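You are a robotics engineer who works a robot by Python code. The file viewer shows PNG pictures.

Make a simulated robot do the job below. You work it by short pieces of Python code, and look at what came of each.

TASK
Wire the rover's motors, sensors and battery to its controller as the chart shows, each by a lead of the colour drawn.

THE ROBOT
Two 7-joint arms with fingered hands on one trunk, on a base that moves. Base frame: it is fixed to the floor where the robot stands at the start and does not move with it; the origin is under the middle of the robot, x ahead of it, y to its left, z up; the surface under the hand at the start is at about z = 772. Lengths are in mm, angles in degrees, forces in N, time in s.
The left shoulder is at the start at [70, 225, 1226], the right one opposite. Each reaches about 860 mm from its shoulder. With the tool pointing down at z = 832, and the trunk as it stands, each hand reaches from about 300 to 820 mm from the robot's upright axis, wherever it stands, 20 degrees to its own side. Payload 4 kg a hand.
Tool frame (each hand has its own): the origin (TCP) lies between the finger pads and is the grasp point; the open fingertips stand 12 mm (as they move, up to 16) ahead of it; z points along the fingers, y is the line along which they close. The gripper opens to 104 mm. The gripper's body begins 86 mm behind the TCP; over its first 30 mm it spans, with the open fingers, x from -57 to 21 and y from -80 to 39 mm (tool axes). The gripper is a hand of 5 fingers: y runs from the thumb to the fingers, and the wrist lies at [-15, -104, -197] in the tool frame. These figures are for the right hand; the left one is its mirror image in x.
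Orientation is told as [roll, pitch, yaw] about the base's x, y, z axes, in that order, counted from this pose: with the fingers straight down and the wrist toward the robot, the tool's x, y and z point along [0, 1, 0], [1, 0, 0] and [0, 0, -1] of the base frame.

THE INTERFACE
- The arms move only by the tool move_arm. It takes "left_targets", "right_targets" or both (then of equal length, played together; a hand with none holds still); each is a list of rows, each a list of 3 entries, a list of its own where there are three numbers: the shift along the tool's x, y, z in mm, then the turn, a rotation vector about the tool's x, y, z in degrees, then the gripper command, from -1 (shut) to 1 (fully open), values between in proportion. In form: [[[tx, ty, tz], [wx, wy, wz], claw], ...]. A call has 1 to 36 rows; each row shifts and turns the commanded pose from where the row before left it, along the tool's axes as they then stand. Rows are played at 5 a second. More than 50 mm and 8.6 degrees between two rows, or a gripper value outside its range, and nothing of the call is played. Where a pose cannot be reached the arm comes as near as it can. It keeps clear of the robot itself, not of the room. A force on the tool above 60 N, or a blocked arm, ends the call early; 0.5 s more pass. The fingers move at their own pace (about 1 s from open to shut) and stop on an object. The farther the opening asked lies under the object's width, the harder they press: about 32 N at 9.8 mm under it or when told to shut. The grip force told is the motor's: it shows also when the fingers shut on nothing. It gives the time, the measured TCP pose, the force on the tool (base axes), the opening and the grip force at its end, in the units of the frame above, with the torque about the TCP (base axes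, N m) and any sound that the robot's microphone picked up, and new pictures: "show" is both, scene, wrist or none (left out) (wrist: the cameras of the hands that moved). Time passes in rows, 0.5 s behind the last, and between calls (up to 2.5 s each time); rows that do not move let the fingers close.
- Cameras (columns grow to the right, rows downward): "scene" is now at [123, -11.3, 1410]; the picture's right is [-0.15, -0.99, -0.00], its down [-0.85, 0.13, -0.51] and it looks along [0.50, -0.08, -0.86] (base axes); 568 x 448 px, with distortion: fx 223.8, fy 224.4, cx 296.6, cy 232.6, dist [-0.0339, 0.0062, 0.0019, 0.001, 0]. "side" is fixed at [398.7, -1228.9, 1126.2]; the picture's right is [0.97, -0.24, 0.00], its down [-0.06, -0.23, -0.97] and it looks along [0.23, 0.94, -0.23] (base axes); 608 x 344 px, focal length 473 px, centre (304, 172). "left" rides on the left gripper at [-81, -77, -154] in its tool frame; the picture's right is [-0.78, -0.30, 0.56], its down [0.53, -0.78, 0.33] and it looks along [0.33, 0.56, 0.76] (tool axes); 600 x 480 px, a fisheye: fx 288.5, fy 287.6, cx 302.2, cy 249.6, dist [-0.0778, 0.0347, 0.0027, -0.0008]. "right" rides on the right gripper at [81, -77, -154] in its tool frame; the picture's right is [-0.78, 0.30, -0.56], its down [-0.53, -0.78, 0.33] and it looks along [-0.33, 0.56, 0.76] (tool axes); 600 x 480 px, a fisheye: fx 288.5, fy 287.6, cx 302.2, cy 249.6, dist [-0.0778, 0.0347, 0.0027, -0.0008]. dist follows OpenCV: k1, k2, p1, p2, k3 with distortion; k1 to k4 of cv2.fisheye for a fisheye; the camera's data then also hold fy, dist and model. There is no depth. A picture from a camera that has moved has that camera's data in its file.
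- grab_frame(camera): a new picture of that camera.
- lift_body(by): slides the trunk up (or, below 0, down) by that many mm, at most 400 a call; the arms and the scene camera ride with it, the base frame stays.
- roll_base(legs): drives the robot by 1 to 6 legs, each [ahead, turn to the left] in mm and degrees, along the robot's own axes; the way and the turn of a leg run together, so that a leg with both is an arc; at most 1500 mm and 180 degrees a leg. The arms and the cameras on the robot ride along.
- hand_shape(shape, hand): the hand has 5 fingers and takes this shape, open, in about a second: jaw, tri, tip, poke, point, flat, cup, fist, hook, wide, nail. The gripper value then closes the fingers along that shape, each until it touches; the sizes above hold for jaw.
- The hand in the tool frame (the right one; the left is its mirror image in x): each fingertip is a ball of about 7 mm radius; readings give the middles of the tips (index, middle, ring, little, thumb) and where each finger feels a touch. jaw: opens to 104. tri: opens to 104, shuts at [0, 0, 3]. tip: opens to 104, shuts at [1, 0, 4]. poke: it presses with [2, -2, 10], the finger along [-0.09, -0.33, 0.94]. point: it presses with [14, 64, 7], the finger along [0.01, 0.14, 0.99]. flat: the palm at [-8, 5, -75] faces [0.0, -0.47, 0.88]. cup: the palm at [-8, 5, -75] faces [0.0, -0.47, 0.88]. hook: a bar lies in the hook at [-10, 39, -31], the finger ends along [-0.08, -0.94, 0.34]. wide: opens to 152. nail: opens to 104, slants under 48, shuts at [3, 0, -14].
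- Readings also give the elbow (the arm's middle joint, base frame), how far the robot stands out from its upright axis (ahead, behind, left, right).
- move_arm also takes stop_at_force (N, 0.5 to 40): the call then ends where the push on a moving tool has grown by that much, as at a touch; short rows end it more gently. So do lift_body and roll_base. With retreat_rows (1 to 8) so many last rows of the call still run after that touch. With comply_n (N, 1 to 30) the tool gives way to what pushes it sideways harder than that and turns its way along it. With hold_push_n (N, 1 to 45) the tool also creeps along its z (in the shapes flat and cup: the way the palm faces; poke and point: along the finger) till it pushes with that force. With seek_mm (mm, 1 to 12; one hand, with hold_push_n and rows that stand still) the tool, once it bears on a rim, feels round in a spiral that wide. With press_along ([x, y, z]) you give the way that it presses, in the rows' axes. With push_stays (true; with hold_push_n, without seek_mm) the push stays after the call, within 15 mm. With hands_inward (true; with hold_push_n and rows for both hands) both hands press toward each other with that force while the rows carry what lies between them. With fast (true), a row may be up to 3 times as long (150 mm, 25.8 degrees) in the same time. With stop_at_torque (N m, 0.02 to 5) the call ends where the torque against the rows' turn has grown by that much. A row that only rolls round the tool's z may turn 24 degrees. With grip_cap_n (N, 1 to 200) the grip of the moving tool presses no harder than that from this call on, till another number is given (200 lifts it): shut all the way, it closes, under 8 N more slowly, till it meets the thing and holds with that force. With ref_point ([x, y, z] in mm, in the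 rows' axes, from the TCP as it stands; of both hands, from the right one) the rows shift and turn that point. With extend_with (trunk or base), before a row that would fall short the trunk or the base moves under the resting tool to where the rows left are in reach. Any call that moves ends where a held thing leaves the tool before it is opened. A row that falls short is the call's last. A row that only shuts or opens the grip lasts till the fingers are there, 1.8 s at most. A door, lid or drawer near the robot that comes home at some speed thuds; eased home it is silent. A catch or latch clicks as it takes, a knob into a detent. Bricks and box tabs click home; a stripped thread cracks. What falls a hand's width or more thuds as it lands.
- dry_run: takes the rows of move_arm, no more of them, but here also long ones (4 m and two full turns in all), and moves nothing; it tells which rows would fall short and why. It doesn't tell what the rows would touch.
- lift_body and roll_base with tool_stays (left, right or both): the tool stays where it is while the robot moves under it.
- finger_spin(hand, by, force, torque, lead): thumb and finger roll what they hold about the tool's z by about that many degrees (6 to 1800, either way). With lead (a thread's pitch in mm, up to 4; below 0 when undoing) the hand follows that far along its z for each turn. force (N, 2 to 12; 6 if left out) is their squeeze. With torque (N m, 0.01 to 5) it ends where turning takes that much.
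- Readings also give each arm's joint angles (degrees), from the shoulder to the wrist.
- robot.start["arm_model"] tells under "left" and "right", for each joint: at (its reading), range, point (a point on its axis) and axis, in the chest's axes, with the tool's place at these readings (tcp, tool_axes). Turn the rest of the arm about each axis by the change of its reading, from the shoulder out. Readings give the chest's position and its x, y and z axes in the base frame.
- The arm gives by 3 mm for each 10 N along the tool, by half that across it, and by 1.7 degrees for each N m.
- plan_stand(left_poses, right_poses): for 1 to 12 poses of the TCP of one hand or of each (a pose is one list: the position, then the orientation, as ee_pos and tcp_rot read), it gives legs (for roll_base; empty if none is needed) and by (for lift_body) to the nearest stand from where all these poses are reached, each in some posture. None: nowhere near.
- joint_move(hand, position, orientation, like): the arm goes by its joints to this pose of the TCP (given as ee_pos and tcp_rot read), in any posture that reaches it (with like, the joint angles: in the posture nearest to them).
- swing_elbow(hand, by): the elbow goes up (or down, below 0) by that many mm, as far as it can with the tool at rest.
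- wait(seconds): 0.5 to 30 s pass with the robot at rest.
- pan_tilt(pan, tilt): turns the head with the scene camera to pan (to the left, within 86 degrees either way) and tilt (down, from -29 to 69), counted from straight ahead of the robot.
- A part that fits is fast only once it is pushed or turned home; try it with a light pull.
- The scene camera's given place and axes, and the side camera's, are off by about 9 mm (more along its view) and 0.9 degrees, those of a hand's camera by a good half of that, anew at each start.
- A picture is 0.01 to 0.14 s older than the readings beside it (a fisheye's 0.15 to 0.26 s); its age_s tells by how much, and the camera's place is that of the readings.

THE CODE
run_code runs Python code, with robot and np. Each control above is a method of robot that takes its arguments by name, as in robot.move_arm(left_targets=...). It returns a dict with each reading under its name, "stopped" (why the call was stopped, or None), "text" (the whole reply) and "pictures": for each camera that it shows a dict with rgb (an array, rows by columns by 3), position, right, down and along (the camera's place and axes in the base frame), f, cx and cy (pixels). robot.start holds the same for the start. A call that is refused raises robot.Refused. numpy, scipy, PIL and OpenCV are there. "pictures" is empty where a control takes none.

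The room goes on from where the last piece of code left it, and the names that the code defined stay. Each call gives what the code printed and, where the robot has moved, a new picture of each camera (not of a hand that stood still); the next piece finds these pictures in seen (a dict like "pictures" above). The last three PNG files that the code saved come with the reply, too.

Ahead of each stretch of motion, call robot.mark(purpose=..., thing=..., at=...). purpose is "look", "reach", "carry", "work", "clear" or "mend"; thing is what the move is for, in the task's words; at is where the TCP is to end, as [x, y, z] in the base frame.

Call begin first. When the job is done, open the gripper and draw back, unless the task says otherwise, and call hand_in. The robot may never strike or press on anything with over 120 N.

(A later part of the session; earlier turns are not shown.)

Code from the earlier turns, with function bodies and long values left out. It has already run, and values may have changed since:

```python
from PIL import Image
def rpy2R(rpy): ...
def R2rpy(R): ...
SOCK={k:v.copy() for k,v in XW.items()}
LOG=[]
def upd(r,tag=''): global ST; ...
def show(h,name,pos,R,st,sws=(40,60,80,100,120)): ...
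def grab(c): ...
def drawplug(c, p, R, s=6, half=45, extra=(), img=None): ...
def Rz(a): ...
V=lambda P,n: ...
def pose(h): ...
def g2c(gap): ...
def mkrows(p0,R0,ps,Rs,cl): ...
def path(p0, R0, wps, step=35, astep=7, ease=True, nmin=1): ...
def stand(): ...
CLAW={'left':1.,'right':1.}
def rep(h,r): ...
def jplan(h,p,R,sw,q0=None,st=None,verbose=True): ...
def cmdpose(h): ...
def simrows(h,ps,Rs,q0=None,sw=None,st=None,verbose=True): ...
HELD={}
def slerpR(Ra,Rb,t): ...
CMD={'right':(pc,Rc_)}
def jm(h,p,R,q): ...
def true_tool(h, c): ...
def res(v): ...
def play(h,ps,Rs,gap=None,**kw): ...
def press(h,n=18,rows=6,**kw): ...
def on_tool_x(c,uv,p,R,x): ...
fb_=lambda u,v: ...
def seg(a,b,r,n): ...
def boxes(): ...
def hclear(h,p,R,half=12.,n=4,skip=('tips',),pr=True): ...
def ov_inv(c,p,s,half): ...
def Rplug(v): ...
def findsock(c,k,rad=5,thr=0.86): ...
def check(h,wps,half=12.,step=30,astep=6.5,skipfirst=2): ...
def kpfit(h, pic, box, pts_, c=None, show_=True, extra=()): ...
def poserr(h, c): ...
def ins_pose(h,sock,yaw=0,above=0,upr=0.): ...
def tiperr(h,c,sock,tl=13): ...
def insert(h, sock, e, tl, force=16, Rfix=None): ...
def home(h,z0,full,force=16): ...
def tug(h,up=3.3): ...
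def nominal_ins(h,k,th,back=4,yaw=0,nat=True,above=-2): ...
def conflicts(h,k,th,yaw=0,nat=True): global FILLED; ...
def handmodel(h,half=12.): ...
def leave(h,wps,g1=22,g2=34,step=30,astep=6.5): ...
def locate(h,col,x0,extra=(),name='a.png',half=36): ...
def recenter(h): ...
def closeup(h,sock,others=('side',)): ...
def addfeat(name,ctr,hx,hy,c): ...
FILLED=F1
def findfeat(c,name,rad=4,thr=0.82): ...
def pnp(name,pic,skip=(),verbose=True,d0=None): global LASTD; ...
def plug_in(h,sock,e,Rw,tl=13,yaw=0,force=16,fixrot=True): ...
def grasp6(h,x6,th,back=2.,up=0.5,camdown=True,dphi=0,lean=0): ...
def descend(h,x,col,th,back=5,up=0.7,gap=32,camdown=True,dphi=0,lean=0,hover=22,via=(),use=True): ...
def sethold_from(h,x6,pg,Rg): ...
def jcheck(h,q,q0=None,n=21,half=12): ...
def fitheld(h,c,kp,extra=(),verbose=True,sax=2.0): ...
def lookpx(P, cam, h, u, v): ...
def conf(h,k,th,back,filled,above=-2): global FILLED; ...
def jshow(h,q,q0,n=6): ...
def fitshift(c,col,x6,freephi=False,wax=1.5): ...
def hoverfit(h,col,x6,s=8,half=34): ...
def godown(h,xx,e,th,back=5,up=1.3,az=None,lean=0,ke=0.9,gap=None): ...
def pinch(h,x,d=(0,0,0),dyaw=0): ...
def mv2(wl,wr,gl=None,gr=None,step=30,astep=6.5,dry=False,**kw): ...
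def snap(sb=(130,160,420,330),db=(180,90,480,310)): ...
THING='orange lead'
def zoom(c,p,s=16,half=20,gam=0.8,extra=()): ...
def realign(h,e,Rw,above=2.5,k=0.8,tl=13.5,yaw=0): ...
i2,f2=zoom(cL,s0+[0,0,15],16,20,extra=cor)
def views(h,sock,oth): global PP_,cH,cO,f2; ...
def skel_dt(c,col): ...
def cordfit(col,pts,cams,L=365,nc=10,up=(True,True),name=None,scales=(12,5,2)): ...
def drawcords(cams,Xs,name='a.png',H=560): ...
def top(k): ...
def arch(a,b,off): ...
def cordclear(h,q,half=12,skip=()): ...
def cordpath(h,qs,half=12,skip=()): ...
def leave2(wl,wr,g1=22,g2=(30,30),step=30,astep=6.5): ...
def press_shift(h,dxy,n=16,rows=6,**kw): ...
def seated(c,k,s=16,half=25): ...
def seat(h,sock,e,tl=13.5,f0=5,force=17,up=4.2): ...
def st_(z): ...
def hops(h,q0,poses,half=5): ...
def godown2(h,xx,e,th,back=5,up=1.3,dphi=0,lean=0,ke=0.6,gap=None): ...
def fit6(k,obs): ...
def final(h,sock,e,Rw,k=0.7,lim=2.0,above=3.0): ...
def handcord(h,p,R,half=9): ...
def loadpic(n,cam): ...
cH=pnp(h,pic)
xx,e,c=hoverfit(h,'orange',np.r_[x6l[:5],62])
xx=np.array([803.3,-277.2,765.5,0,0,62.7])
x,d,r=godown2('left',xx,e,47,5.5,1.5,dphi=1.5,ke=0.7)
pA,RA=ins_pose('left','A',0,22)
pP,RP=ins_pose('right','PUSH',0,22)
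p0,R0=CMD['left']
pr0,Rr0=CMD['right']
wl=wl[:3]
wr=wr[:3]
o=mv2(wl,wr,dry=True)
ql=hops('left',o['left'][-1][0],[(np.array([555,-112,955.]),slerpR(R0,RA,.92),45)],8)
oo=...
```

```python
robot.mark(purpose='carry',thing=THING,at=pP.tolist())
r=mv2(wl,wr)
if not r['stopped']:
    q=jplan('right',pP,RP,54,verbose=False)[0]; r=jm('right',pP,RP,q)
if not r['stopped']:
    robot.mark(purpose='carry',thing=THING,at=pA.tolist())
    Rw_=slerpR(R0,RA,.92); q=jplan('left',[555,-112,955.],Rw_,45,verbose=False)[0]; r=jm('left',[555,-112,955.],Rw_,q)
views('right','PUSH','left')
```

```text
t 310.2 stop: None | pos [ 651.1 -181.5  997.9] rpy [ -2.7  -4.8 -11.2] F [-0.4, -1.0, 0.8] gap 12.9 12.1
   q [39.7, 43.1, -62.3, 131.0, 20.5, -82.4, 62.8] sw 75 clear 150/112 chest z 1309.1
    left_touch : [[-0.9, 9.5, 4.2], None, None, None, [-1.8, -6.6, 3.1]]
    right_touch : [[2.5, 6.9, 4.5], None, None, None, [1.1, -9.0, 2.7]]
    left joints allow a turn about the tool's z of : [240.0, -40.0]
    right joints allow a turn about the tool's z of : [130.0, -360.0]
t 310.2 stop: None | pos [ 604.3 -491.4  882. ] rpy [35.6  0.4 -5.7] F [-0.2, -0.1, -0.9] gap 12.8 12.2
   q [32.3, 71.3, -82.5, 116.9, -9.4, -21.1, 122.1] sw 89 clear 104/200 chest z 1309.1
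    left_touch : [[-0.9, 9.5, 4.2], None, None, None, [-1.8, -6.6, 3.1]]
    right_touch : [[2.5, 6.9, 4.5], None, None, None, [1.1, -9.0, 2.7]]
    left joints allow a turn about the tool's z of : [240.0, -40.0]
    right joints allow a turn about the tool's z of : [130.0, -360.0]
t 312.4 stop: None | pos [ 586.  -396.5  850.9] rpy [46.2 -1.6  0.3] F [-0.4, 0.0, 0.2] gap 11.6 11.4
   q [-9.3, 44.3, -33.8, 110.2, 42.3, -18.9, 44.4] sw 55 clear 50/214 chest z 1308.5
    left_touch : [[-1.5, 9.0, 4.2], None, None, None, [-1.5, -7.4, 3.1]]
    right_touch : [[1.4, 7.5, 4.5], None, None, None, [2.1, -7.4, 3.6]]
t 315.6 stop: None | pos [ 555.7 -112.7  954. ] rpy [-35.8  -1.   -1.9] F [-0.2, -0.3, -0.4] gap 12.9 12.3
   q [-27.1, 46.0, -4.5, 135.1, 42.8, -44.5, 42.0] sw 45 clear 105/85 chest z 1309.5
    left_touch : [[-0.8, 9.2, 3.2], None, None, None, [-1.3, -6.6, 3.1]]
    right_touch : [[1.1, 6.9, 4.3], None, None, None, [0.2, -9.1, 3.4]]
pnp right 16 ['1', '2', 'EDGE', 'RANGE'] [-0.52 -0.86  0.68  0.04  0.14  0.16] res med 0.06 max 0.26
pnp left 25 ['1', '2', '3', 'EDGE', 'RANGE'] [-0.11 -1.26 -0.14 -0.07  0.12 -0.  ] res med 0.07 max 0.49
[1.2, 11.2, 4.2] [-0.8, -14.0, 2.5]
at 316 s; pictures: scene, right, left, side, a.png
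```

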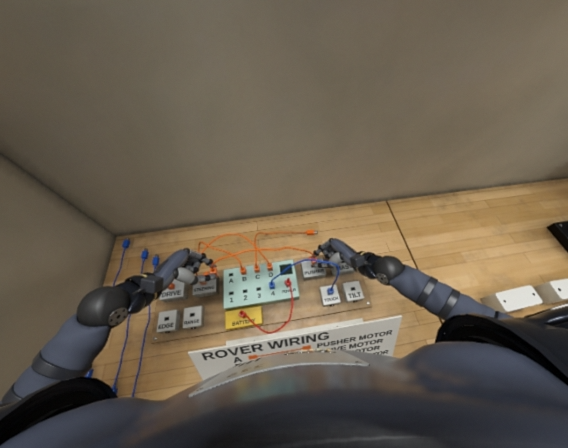

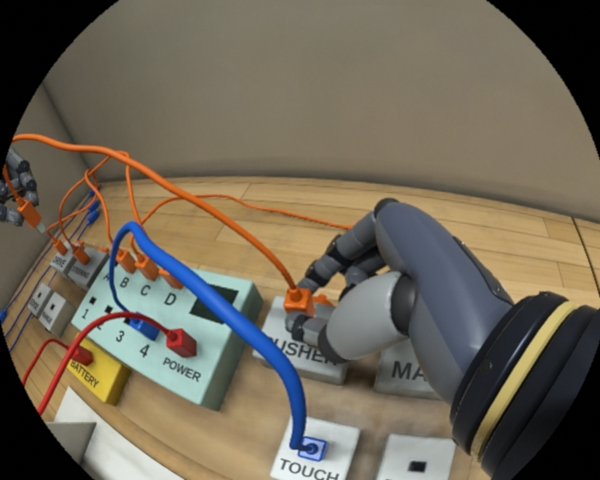

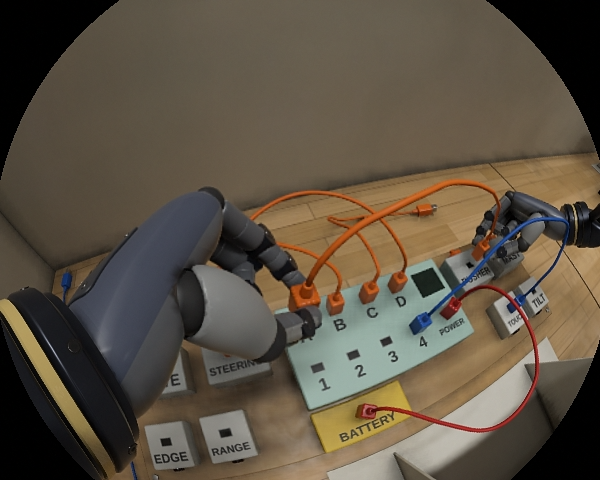

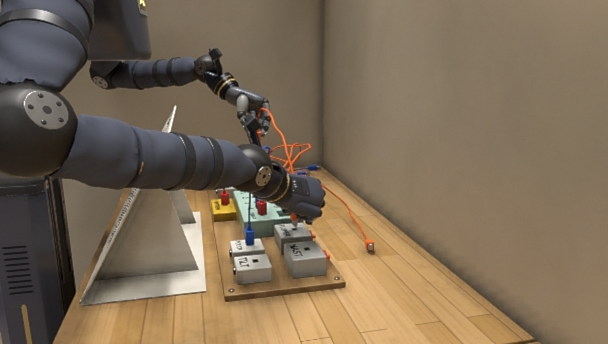

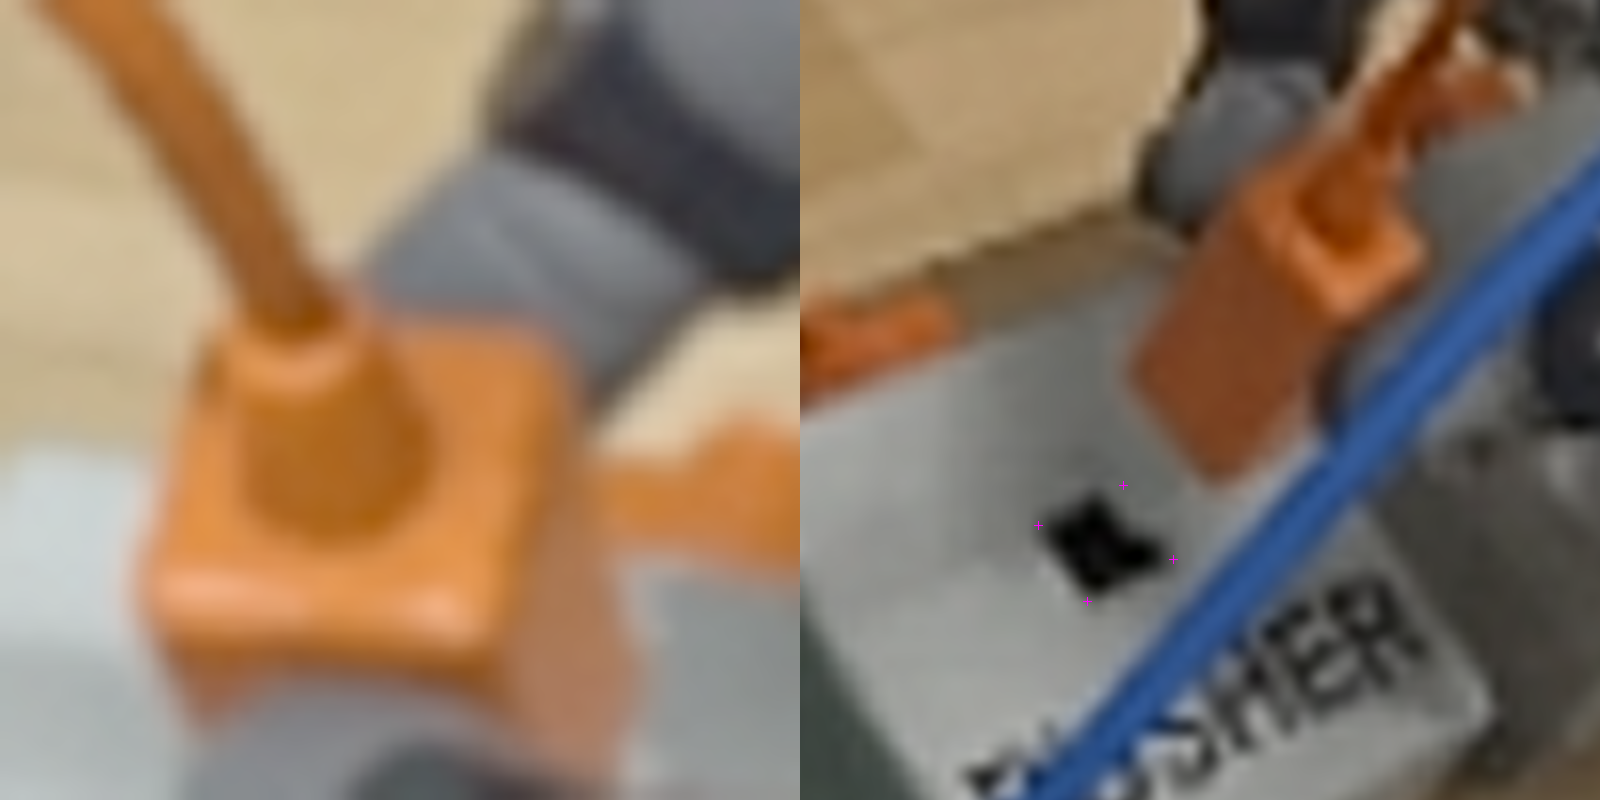

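```python
for i in range(2):
    kpfit('right',PP_['right'],(275,268),[(570,320),(205,300),(128,630),(505,660),(335,440),(290,335),(652,680)],c=cH,extra=[(cO,f2(435,180),(-13.5,7.5,-7.3),.5),(cO,f2(535,325),(-13.5,-7.5,-7.3),.5),(cO,f2(632,255),(-13.5,-7.5,7.3),.6),(cO,f2(322,372),(13.5,7.5,-7.3),.5),(cO,f2(418,494),(13.5,-7.5,-7.3),.5)])
e,Rw=tiperr('right',cH,'PUSH',13.5)
pt,Rt=true_tool('right',cH); pw=pt+Rt@HELD['right'][0]
Image.fromarray(drawplug(cO,pw,Rw,16,24,extra=[SOCK['PUSH']+[a*4.5,b*6.5,0] for a in(-1,1) for b in(-1,1)])[1]).save('b.png')
```

```text
held change [ 1.56  0.55  1.57 -5.08 -1.83 -1.59] res [-1.7  1.8  1.   0.8  0.3 -1.9 -3.  -1.4  1.   3.6  0.   0.   0.  -1.6  0.4  0.9  1.  -1.6 -0.  -0.1 -0.3  0.1 -0.   0. ]
held [-2.4  -2.05  7.56] [-0.74 -0.05  0.67] [0.02 0.99 0.1 ]
held change [ 0.08  0.06  0.03 -0.29 -0.16  0.04] res [-1.7  1.7  1.   0.8  0.5 -1.8 -2.8 -1.5  1.   3.6  0.   0.   0.1 -1.7  0.2  1.   1.  -1.5 -0.1 -0.2 -0.4  0.1 -0.   0. ]
held [-2.49 -1.99  7.6 ] [-0.74 -0.05  0.67] [0.02 0.99 0.11]
tip-socket [ 0.01 -2.06  7.87] axis [-0.03 -0.04 -1.  ] yaw 5.4
at 316 s; pictures: k.png, b.png
```

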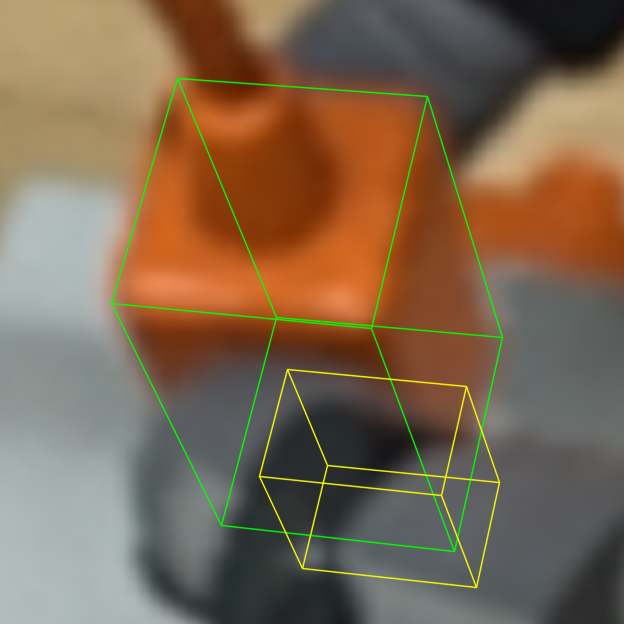

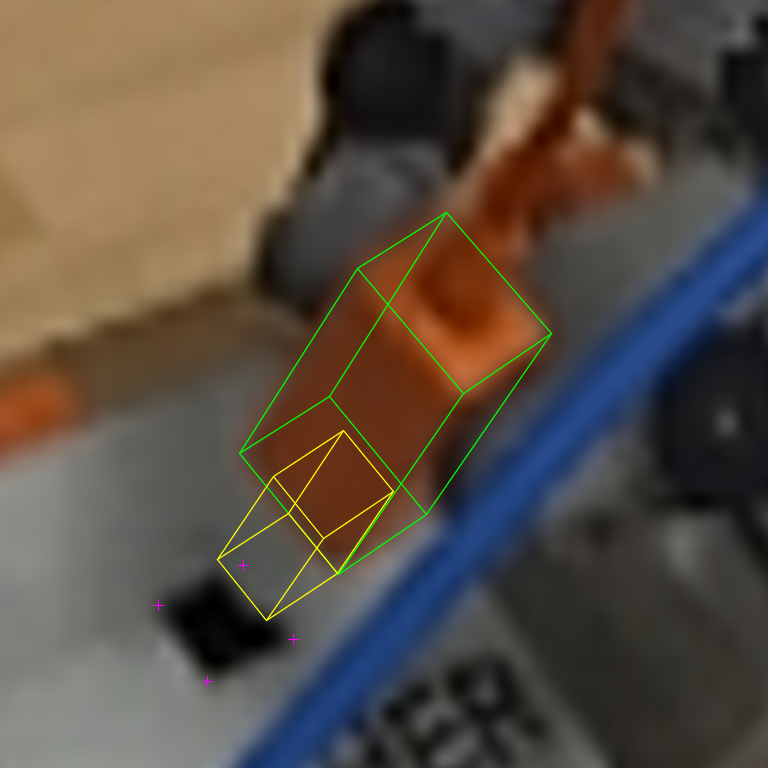

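```python
ok=final('right','PUSH',e,Rw,k=0.8,above=3); print(ok,FILLED)
```

```text
t 316.6 stop: None | pos [ 587.6 -396.   846. ] rpy [47.8 -2.8 -4.4] F [-0.4, 0.3, -0.3] gap 10.9 12.2
   q [-14.3, 39.7, -29.3, 109.4, 37.5, -17.0, 45.8] sw 49 clear 37/220 chest z 1309.5
    left_touch : [[-0.9, 9.3, 3.9], None, None, None, [-1.2, -6.7, 3.0]]
    right_touch : [[0.7, 6.7, 4.5], None, None, None, [-0.7, -8.4, 3.2]]
    right joints allow a turn about the tool's z of : [110.0, -300.0]
   tips moved [[0.0, 0.0, 0.0], [0.30000000000000004, -0.1999999999999993, -0.6000000000000001]]
pnp right 18 ['1', 'EDGE', 'RANGE'] [-0.3  -0.13 -0.64 -0.05  0.14 -0.05] res med 0.06 max 0.54
tip-socket [ 0.8  -1.24  3.57] axis [-0.01 -0.01 -1.  ] yaw 1.0
t 318.3 stop: stopped in row 6 (right hand): the force on the tool changed by as much as was asked; the commanded pose now lies on the row's line, as far along as the tool got | pos [ 585.9 -396.7  842.5] rpy [47.8 -2.7 -4.4] F [-0.4, -0.5, 0.9] gap 11.4 12.5
   q [-14.2, 39.5, -29.8, 108.6, 37.6, -16.2, 45.5] sw 49 clear 37/221 chest z 1309.5
    left_touch : [[-1.1, 8.5, 4.0], None, None, None, [-1.1, -7.5, 4.0]]
    right_touch : [[0.7, 6.9, 3.8], None, None, None, [0.4, -9.1, 2.3]]
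    right joints allow a turn about the tool's z of : [110.0, -300.0]
    stopped in row 6 (right hand) : the force on the tool changed by as much as was asked; the commanded pose now lies on the row's line, as far along as the tool got
   tip in -0.1 of 13.5
False {'C', 'POW', 'BAT', 'STEER', 'D', 'B', '4', 'DRIVE', 'TOUCH'}
at 318 s; pictures: scene, right, side
```

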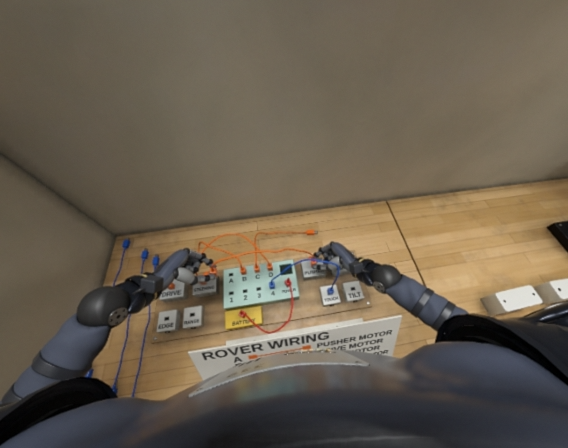

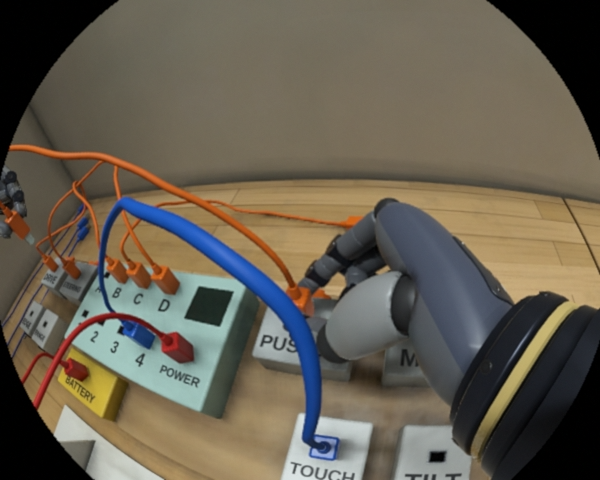

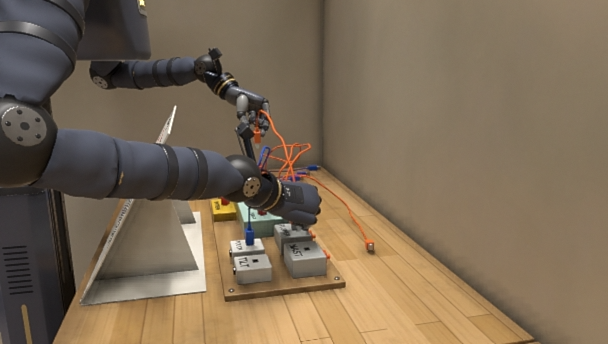

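```python
views('right','PUSH','left'); e,Rw=tiperr('right',cH,'PUSH',13.5); print(true_tool('right',cH)[0],CMD['right'][0])
pt,Rt=true_tool('right',cH); pw=pt+Rt@HELD['right'][0]
Image.fromarray(drawplug(cO,pw,Rw,16,24,extra=[SOCK['PUSH']+[a*4.5,b*6.5,0] for a in(-1,1) for b in(-1,1)])[1]).save('b.png')
```

```text
pnp right 17 ['1', 'EDGE', 'RANGE'] [-1.02  0.22  1.63 -0.09  0.14  0.01] res med 0.04 max 0.63
pnp left 25 ['1', '2', '3', 'EDGE', 'RANGE'] [-0.2  -1.31  0.16 -0.08  0.07  0.04] res med 0.06 max 0.52
[1.2, 11.2, 4.2] [0.2, -14.1, 1.8]
tip-socket [-0.1  -0.55 -1.76] axis [-0.01 -0.01 -1.  ] yaw 0.9
[ 586.34 -395.7   841.11] [ 585.76 -394.65  839.16]
at 318 s; pictures: a.png, b.png
```

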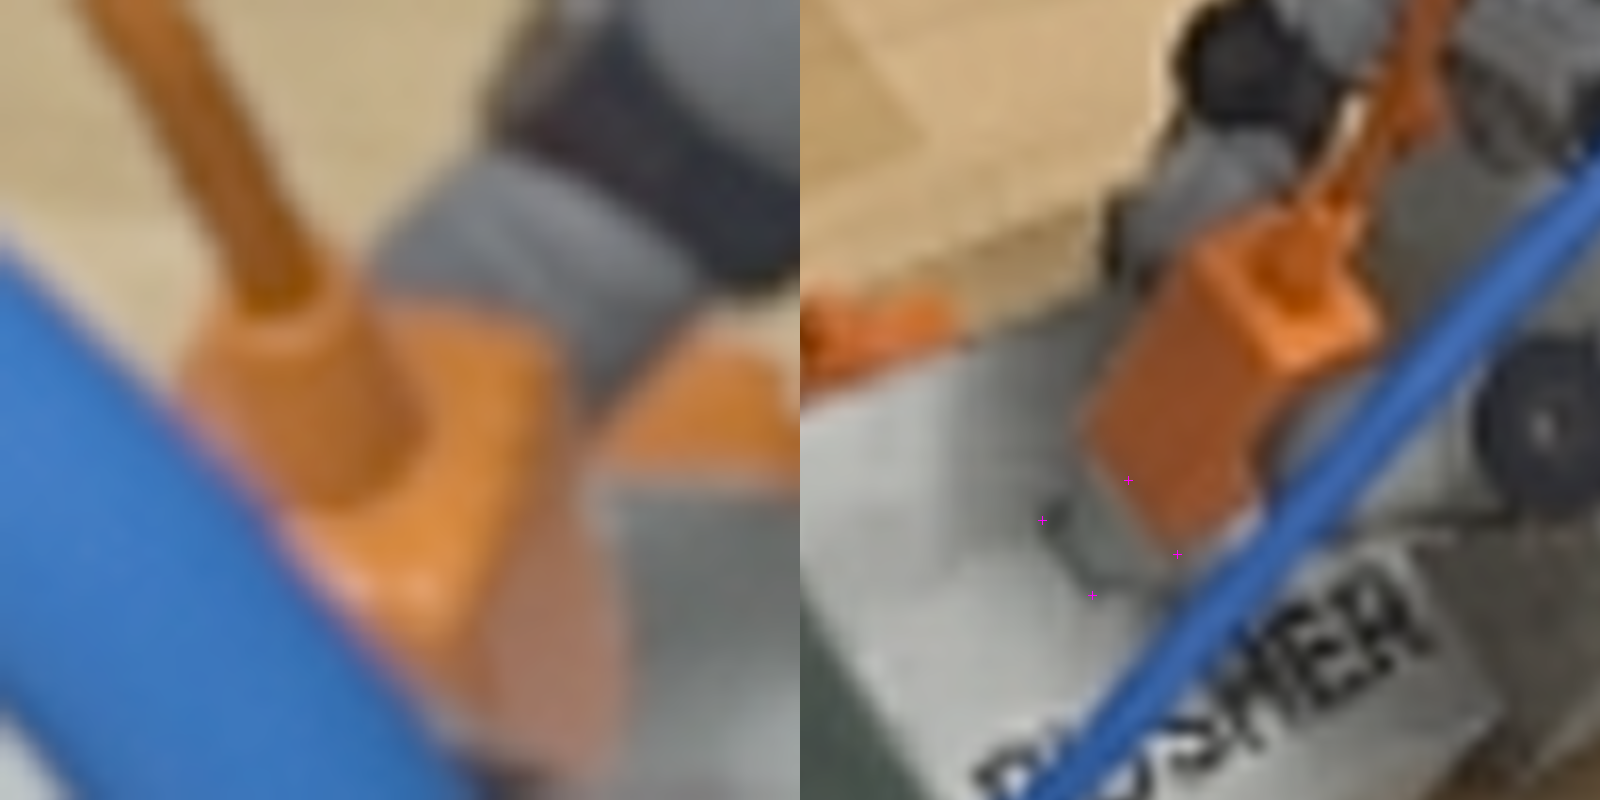

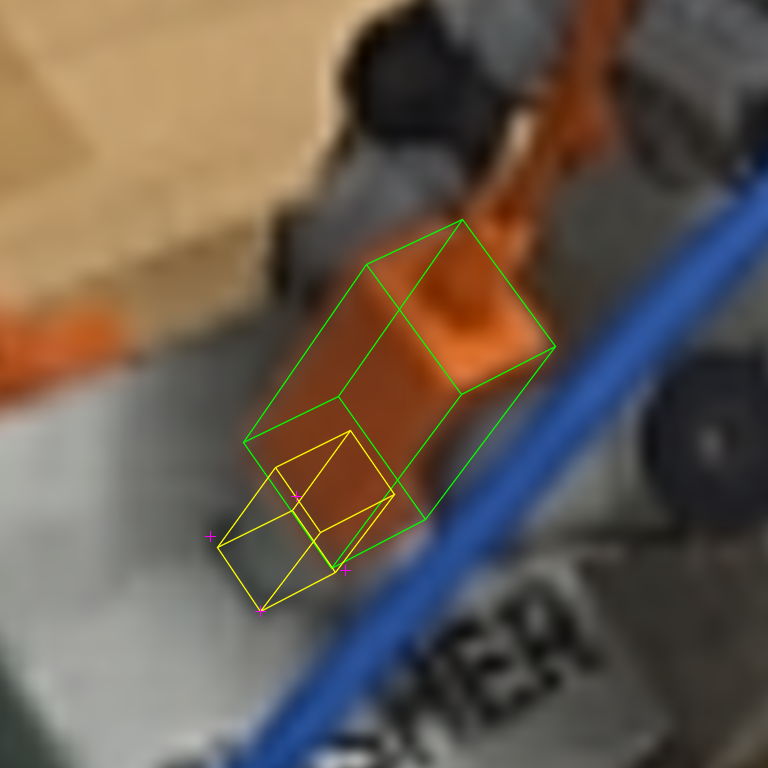

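```python
z0=pose('right')[0][2]; p,R=CMD['right']
r=play('right',[p+[0.8,0.3,0.5],p+[1.0,0.3,-1.5],p+[1.0,0.3,-3.5],p+[1.0,0.3,-5.5],p+[1.0,0.3,-7.5],p+[1.0,0.3,-9.5]],[R]*6,stop_at_force=6); print('in',z0-pose('right')[0][2])
```

```text
t 319.8 stop: stopped in row 5 (right hand): the force on the tool changed by as much as was asked; the commanded pose now lies on the row's line, as far along as the tool got | pos [ 586.3 -395.5  840.7] rpy [47.8 -2.7 -4.3] F [0.1, 0.0, -0.9] gap 12.3 12.0
   q [-13.9, 39.4, -30.0, 108.2, 37.6, -16.2, 45.3] sw 49 clear 38/220 chest z 1309.4
    left_touch : [[-0.3, 9.4, 3.3], None, None, None, [-0.4, -7.2, 2.6]]
    right_touch : [[0.5, 7.0, 3.6], None, None, None, [1.2, -8.6, 3.3]]
    right joints allow a turn about the tool's z of : [110.0, -300.0]
    stopped in row 5 (right hand) : the force on the tool changed by as much as was asked; the commanded pose now lies on the row's line, as far along as the tool got
in 1.8498356178256472
at 320 s; pictures: scene, side
```

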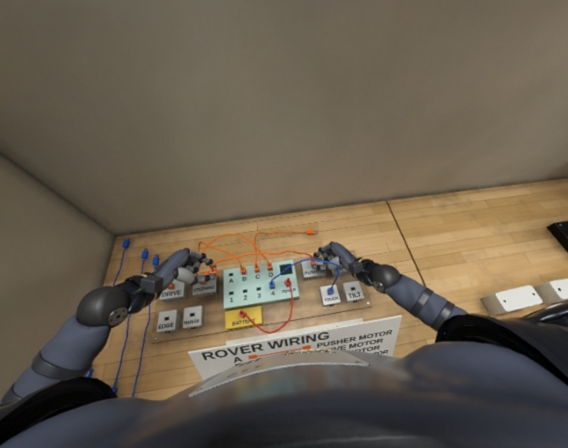

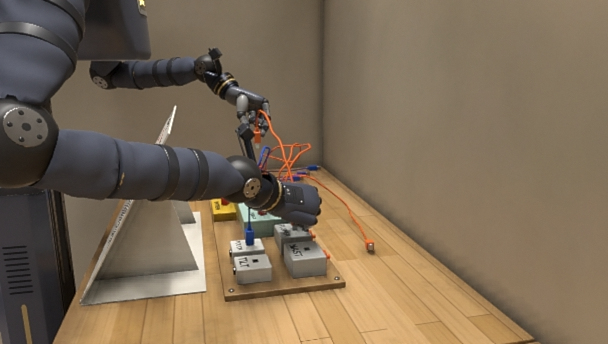

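```python
views('right','PUSH','left'); e,Rw=tiperr('right',cH,'PUSH',13.5); print(true_tool('right',cH)[0],CMD['right'][0])
pt,Rt=true_tool('right',cH); pw=pt+Rt@HELD['right'][0]
cD=V({'side':grab('side')},'side')
Image.fromarray(np.hstack([drawplug(cO,pw,Rw,16,24,extra=[SOCK['PUSH']+[a*4.5,b*6.5,0] for a in(-1,1) for b in(-1,1)])[1],zoom(cD,SOCK['PUSH']+[0,0,20],16,24)[0]])).save('b.png')
hclear('right',pt,Rt,8,n=6); print(LOG[-1][1]['text'])
```

```text
pnp right 17 ['1', 'EDGE', 'RANGE'] [-0.47  0.41  1.94 -0.11  0.19  0.09] res med 0.05 max 0.60
pnp left 25 ['1', '2', '3', 'EDGE', 'RANGE'] [-0.16 -1.3   0.29 -0.09  0.06  0.03] res med 0.07 max 0.61
[1.2, 11.2, 4.2] [0.4, -14.2, 2.3]
tip-socket [ 0.4  -0.01 -4.11] axis [-0.01 -0.01 -1.  ] yaw 0.9
[ 586.91 -395.13  838.76] [ 586.9  -394.78  838.04]
little/MASTbox 21, thumb/PUSHbox 25, ring/PUSHbox 27, ring/MASTbox 29, index/PUSHbox 29, little/PUSHbox 32
t: 319.8
left_ee_pos: [554.7, -111.7, 954.9]
left_tcp_rot: [-35.8, -0.9, -1.9]
left_ft_force: [-0.6, 0.1, -0.4]
left_torque: [0.02, 0.02, 0.03]
left_finger_gap: 12.9
left_finger_force: 11.9
left_shape: tip
left_fingertips: [[-0.6, 12.5, 4.0], [8.4, -2.5, -59.4], [24.5, -5.1, -65.0], [37.6, -4.7, -69.5], [-0.1, -11.9, 3.6]]
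left_touch: [[-0.3, 9.4, 3.3], -, -, -, [-0.4, -7.2, 2.6]]
left_joint angles: [-27.1, 46.0, -4.5, 135.2, 42.8, -44.6, 42.0]
left_elbow: [189.8, 184.6, 1094.3]
right_ee_pos: [586.1, -395.0, 837.6]
right_tcp_rot: [47.8, -2.5, -4.3]
right_ft_force: [0.1, 0.0, -0.9]
right_torque: [0.01, -0.01, -0.01]
right_finger_gap: 12.3
right_finger_force: 12.0
right_shape: tip
right_fingertips: [[1.2, 11.2, 4.2], [-9.5, -2.2, -60.0], [-24.6, -4.5, -66.2], [-36.7, -6.1, -70.2], [0.4, -14.2, 2.3]]
right_touch: [[0.5, 7.0, 3.6], -, -, -, [1.2, -8.6, 3.3]]
right_joint angles: [-13.9, 39.4, -30.0, 108.2, 37.6, -16.2, 45.3]
right_elbow: [218.9, -703.4, 1050.6]
right joints allow a turn about the tool's z of: [110.0, -300.0]
trunk travel left (down, up): [-804.0, 136.0]
robot x, y, heading: [201.9, -279.2, -0.7]
stands out: [424.0, 270.0, 541.0, 507.0]
chest position: [200.6, -278.5, 1309.4]
chest axes: [[0.9999, -0.0126, 0.0001], [0.0126, 0.9999, 0.0], [-0.0001, 0.0, 1.0]]
head pan, tilt: [-8.7, 59.6]
stopped in row 5 (right hand): the force on the tool changed by as much as was asked; the commanded pose now lies on the row's line, as far along as the tool got
at 320 s; pictures: a.png, b.png
```

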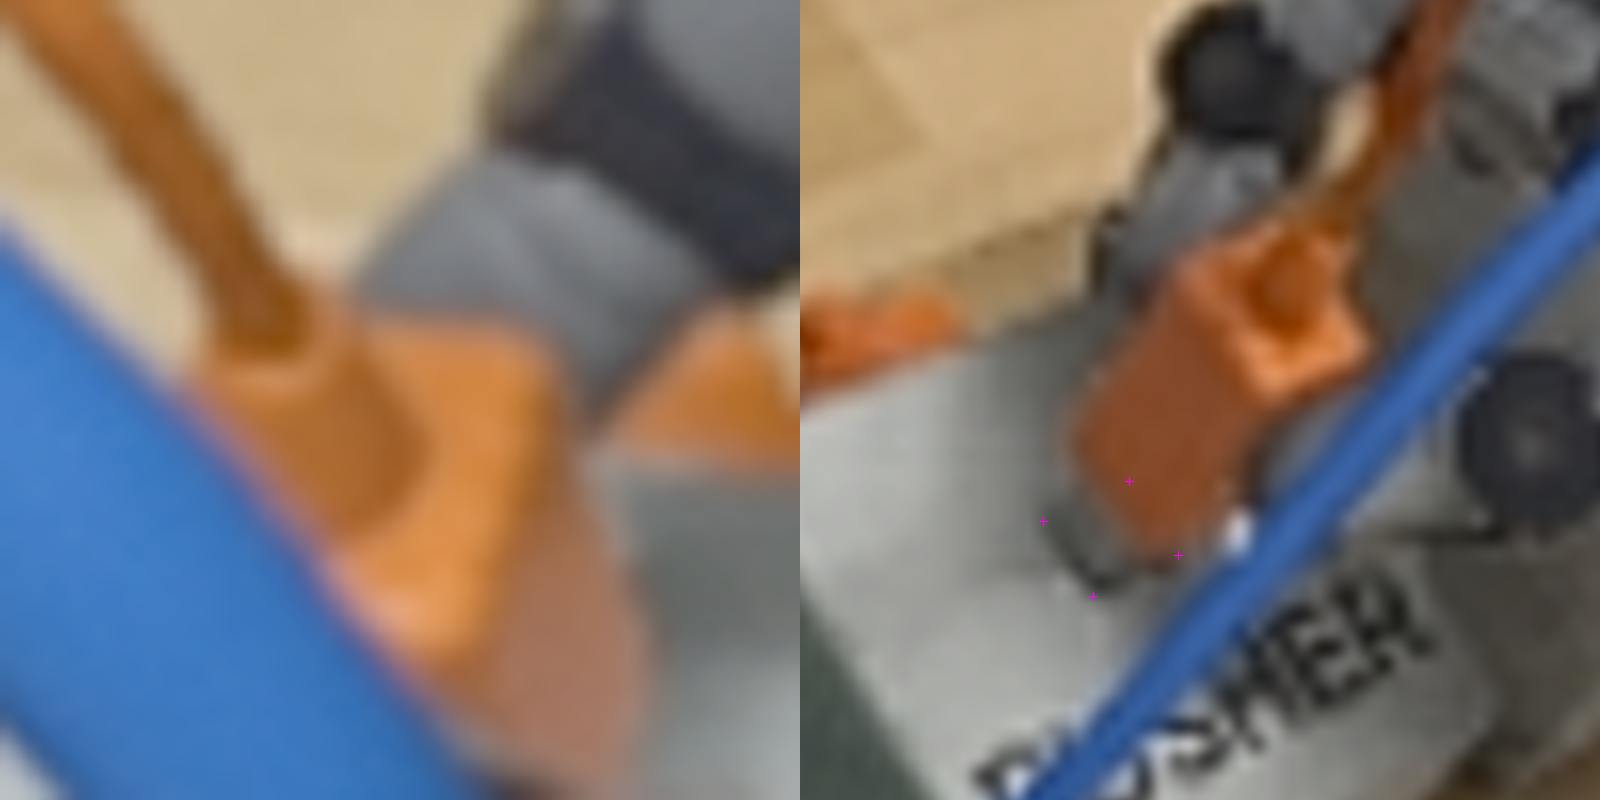

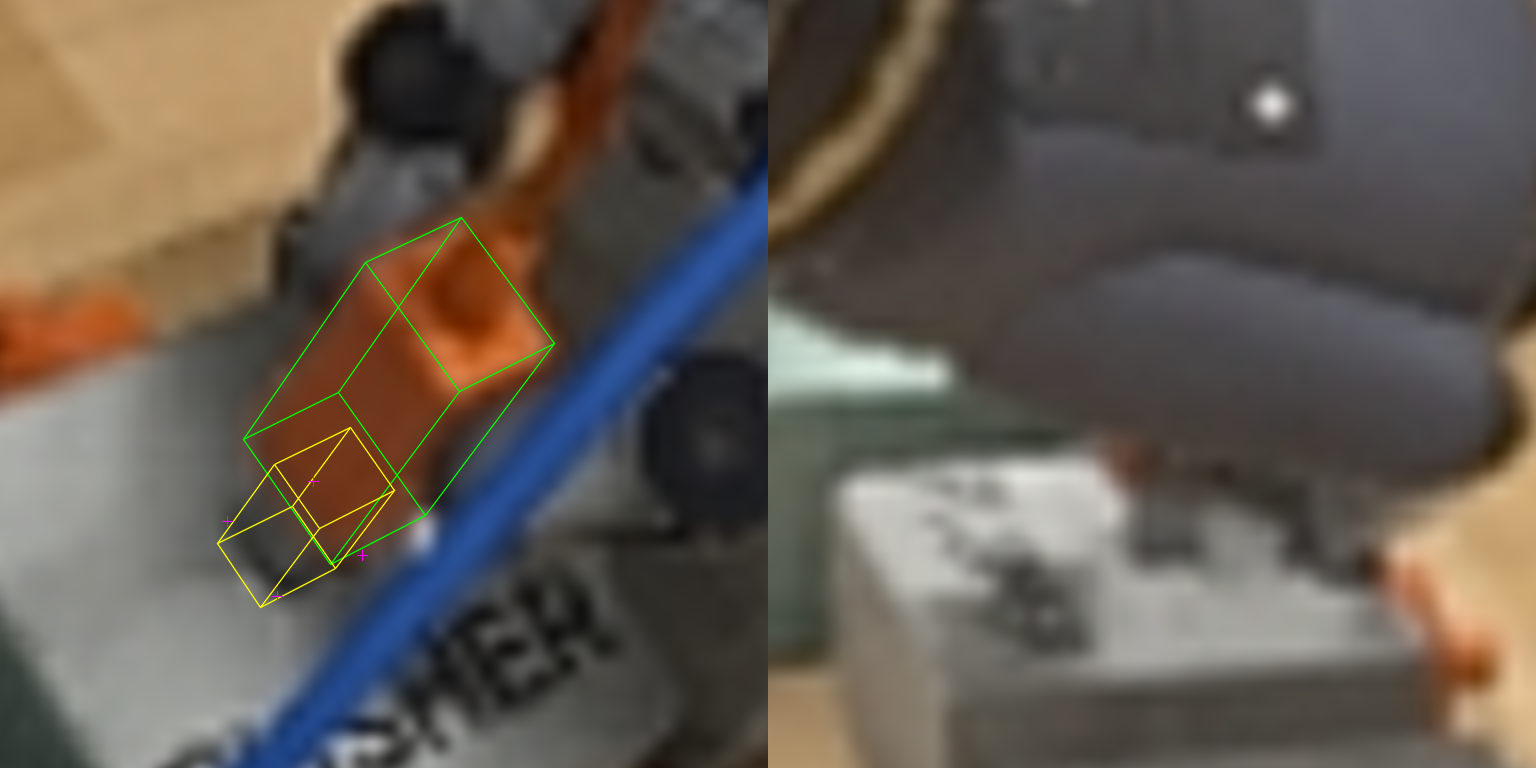

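```python
z0=pose('right')[0][2]
r=press('right',17,8,grip_cap_n=32)
if 'heard' in r or z0-pose('right')[0][2]>9.4: r=tug('right',4.2); FILLED.add('PUSH')
```

```text
t 321.8 stop: None | pos [ 587.1 -394.8  827.8] rpy [48.4 -3.1 -4.4] F [-4.6, -3.5, 16.0] gap 9.9 31.8
   q [-12.4, 39.7, -32.6, 105.1, 39.1, -12.6, 44.3] sw 51 clear 42/219 chest z 1309.9
    left_mean force : [0.07, -0.19, -0.39]
    left_touch : [[-0.6, 9.3, 4.2], None, None, None, [-0.9, -6.5, 2.7]]
    right_mean force : [-2.85, -1.63, 9.6]
    right_touch : [[1.7, 6.9, 4.5], None, None, None, [0.9, -8.8, 1.4]]
    right joints allow a turn about the tool's z of : [120.0, -300.0]
    heard : snap
   sank 12.9 cmd [ 587.17 -394.87  817.84]
t 322.6 stop: None | pos [ 586.3 -395.   830.1] rpy [47.6 -2.4 -4.3] F [-1.9, 1.1, -6.7] gap 9.0 32.4
   q [-13.6, 39.0, -30.9, 106.8, 37.8, -15.2, 44.8] sw 49 clear 38/221 chest z 1308.9
    left_touch : [[-0.7, 9.4, 4.3], None, None, None, [-0.8, -6.9, 2.7]]
    right_touch : [[1.1, 8.1, 4.6], None, None, None, [-1.0, -8.1, 2.1]]
    right joints allow a turn about the tool's z of : [110.0, -300.0]
at 323 s; pictures: scene, right, side
```

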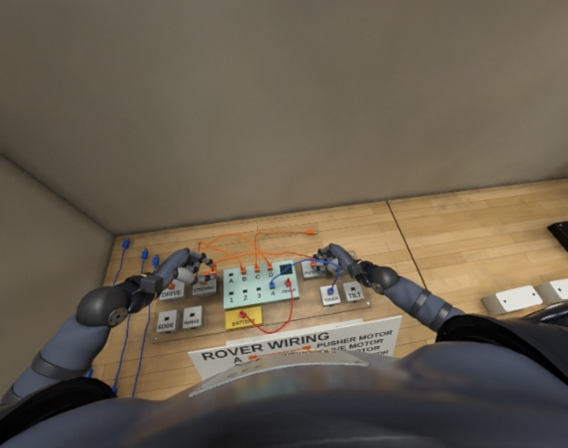

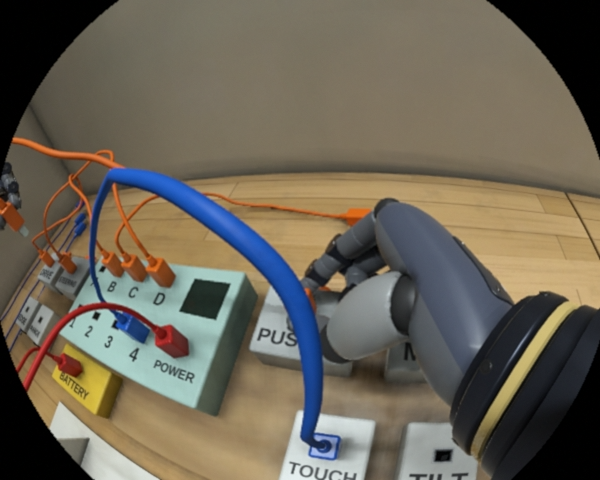

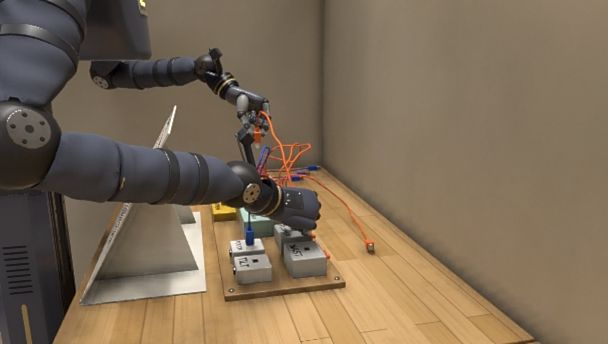

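```python
def both(wl,wr,gl=None,gr=None,pause=None,step=30,astep=6.5,dry=False,**kw):
    W={'left':wl,'right':wr}; G={'left':gl,'right':gr}; n=max(len(path(*CMD[h],W[h],step,astep)[0])+(h==pause) for h in W); rows={}; E={}
    for h in W:
        ps,Rs=path(*CMD[h],W[h],step,astep,True,n-(h==pause))
        if h==pause: ps=[CMD[h][0]]+ps; Rs=[CMD[h][1]]+Rs
        c=CLAW[h] if G[h] is None else g2c(G[h]); rows[h+'_targets']=mkrows(*CMD[h],ps,Rs,[c]*n); E[h]=(ps[-1],Rs[-1],c)
    r=upd(robot.move_arm(**rows,**kw),'both')
    for h in W:
        CLAW[h]=E[h][2]; CMD[h]=cmdpose(h) if r['stopped'] else E[h][:2]; rep(h,r)
    return r
pA,RA=ins_pose('left','A',0,23); pr0,Rr0=CMD['right']
wl=[(np.array([546,-112,890.]),RA),(np.array([563,-117,866.]),RA),(pA,RA)]
wr=[(pr0+[2,-22,24],Rr0),(np.array([610,-455,930.]),rpy2R([35,0,0])),(np.array([630,-455,985.]),rpy2R([25,0,0]))]
o=mv2(wl,wr,dry=True)
for h_ in o:
    cordpath(h_,[a[0] for a in o[h_]],10)
    for a in o[h_][::3]: print(a[0].round(),round(a[2]),np.round(a[3]))
```

```text
n 7 ok True end [-16.  42. -19. 111.  55. -29.  29.] sw 46 clear min [79. 86.] end [118. 105.] maxstep 6.0 min|j6| 27.0
n 7 ok True end [  5.  51. -24. 131.  37. -61.  55.] sw 52 clear min [ 45. 170.] end [122. 170.] maxstep 11.0 min|j6| 15.0
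every row is in reach
arms apart 347 span [313, 320, 333, 346, 350, 355, 359]
left (('little', 'STEERrelief'), np.float64(14.206858347999141))
right (('thumb', 'PUSHrelief'), np.float64(58.803167358209876))
  cords: D -12(palm@6), B -10(palm@5), C 78(tips@6), POW 81(tips@3)
[-29.  46.  -5. 133.  44. -42.  41.] 45 [100.  86.]
[-28.  45. -13. 120.  53. -27.  32.] 49 [79. 90.]
[-16.  42. -19. 111.  55. -29.  29.] 46 [118. 105.]
  cords: 4 32(flange@0), POW 103(tips@0), D 143(tips@0), C 147(middle@0)
[-14.  41. -30. 109.  39. -15.  46.] 51 [ 45. 219.]
[-10.  52. -22. 122.  41. -35.  51.] 55 [ 87. 196.]
[  5.  51. -24. 131.  37. -61.  55.] 52 [122. 170.]
at 323 s; pictures: scene, side
```

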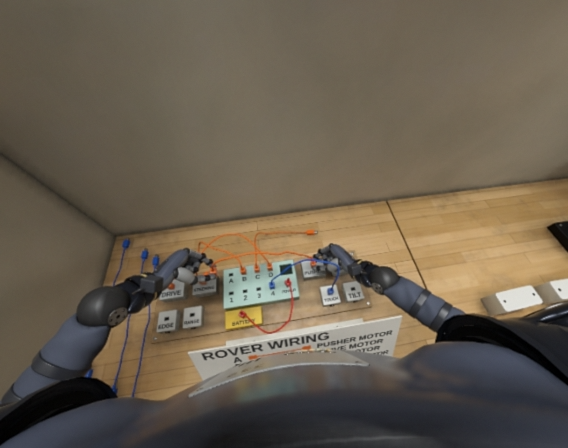

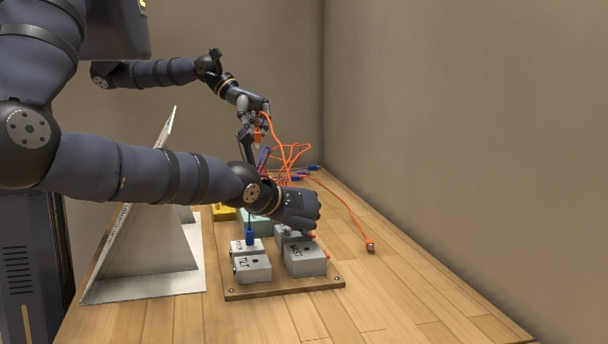

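```python
robot.mark(purpose='carry',thing=THING,at=pA.tolist())
r=both(wl,wr,gr=25,pause='right',step=20,grip_cap_n=12)
grab('left'); views('left','A','right')
```

```text
t 326.3 stop: None | pos [ 597.6 -120.4  856.9] rpy [-42.6   0.4  -0.4] F [-0.4, -0.3, -0.5] gap 13.1 12.1
   q [-16.0, 42.3, -19.0, 111.4, 54.7, -28.7, 29.0] sw 47 clear 117/104 chest z 1309.9
    left_touch : [[-1.7, 8.7, 4.3], None, None, None, [-1.4, -7.0, 2.3]]
    left joints allow a turn about the tool's z of : [10.0, -150.0]
    right joints allow a turn about the tool's z of : [110.0, -220.0]
t 326.3 stop: None | pos [ 628.3 -455.7  986.7] rpy [24.9 -0.2  0. ] F [-1.0, -0.3, -0.1] gap 23.8 0.0
   q [4.4, 51.6, -23.6, 131.1, 37.3, -61.0, 55.8] sw 53 clear 123/172 chest z 1309.9
    left_touch : [[-1.7, 8.7, 4.3], None, None, None, [-1.4, -7.0, 2.3]]
    left joints allow a turn about the tool's z of : [10.0, -150.0]
    right joints allow a turn about the tool's z of : [110.0, -220.0]
pnp left 15 ['2', '3', 'MAST'] [ 0.37 -0.69  0.13 -0.2   0.01  0.05] res med 0.09 max 0.45
pnp right 24 ['A', '1', '2', '3', 'MAST', 'RANGE', 'TILT'] [-1.14  0.42  2.04  0.15 -0.01  0.25] res med 0.05 max 1.05
[-0.6, 12.5, 4.0] [-1.1, -12.0, 3.0]
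at 326 s; pictures: scene, right, left, side, a.png
```

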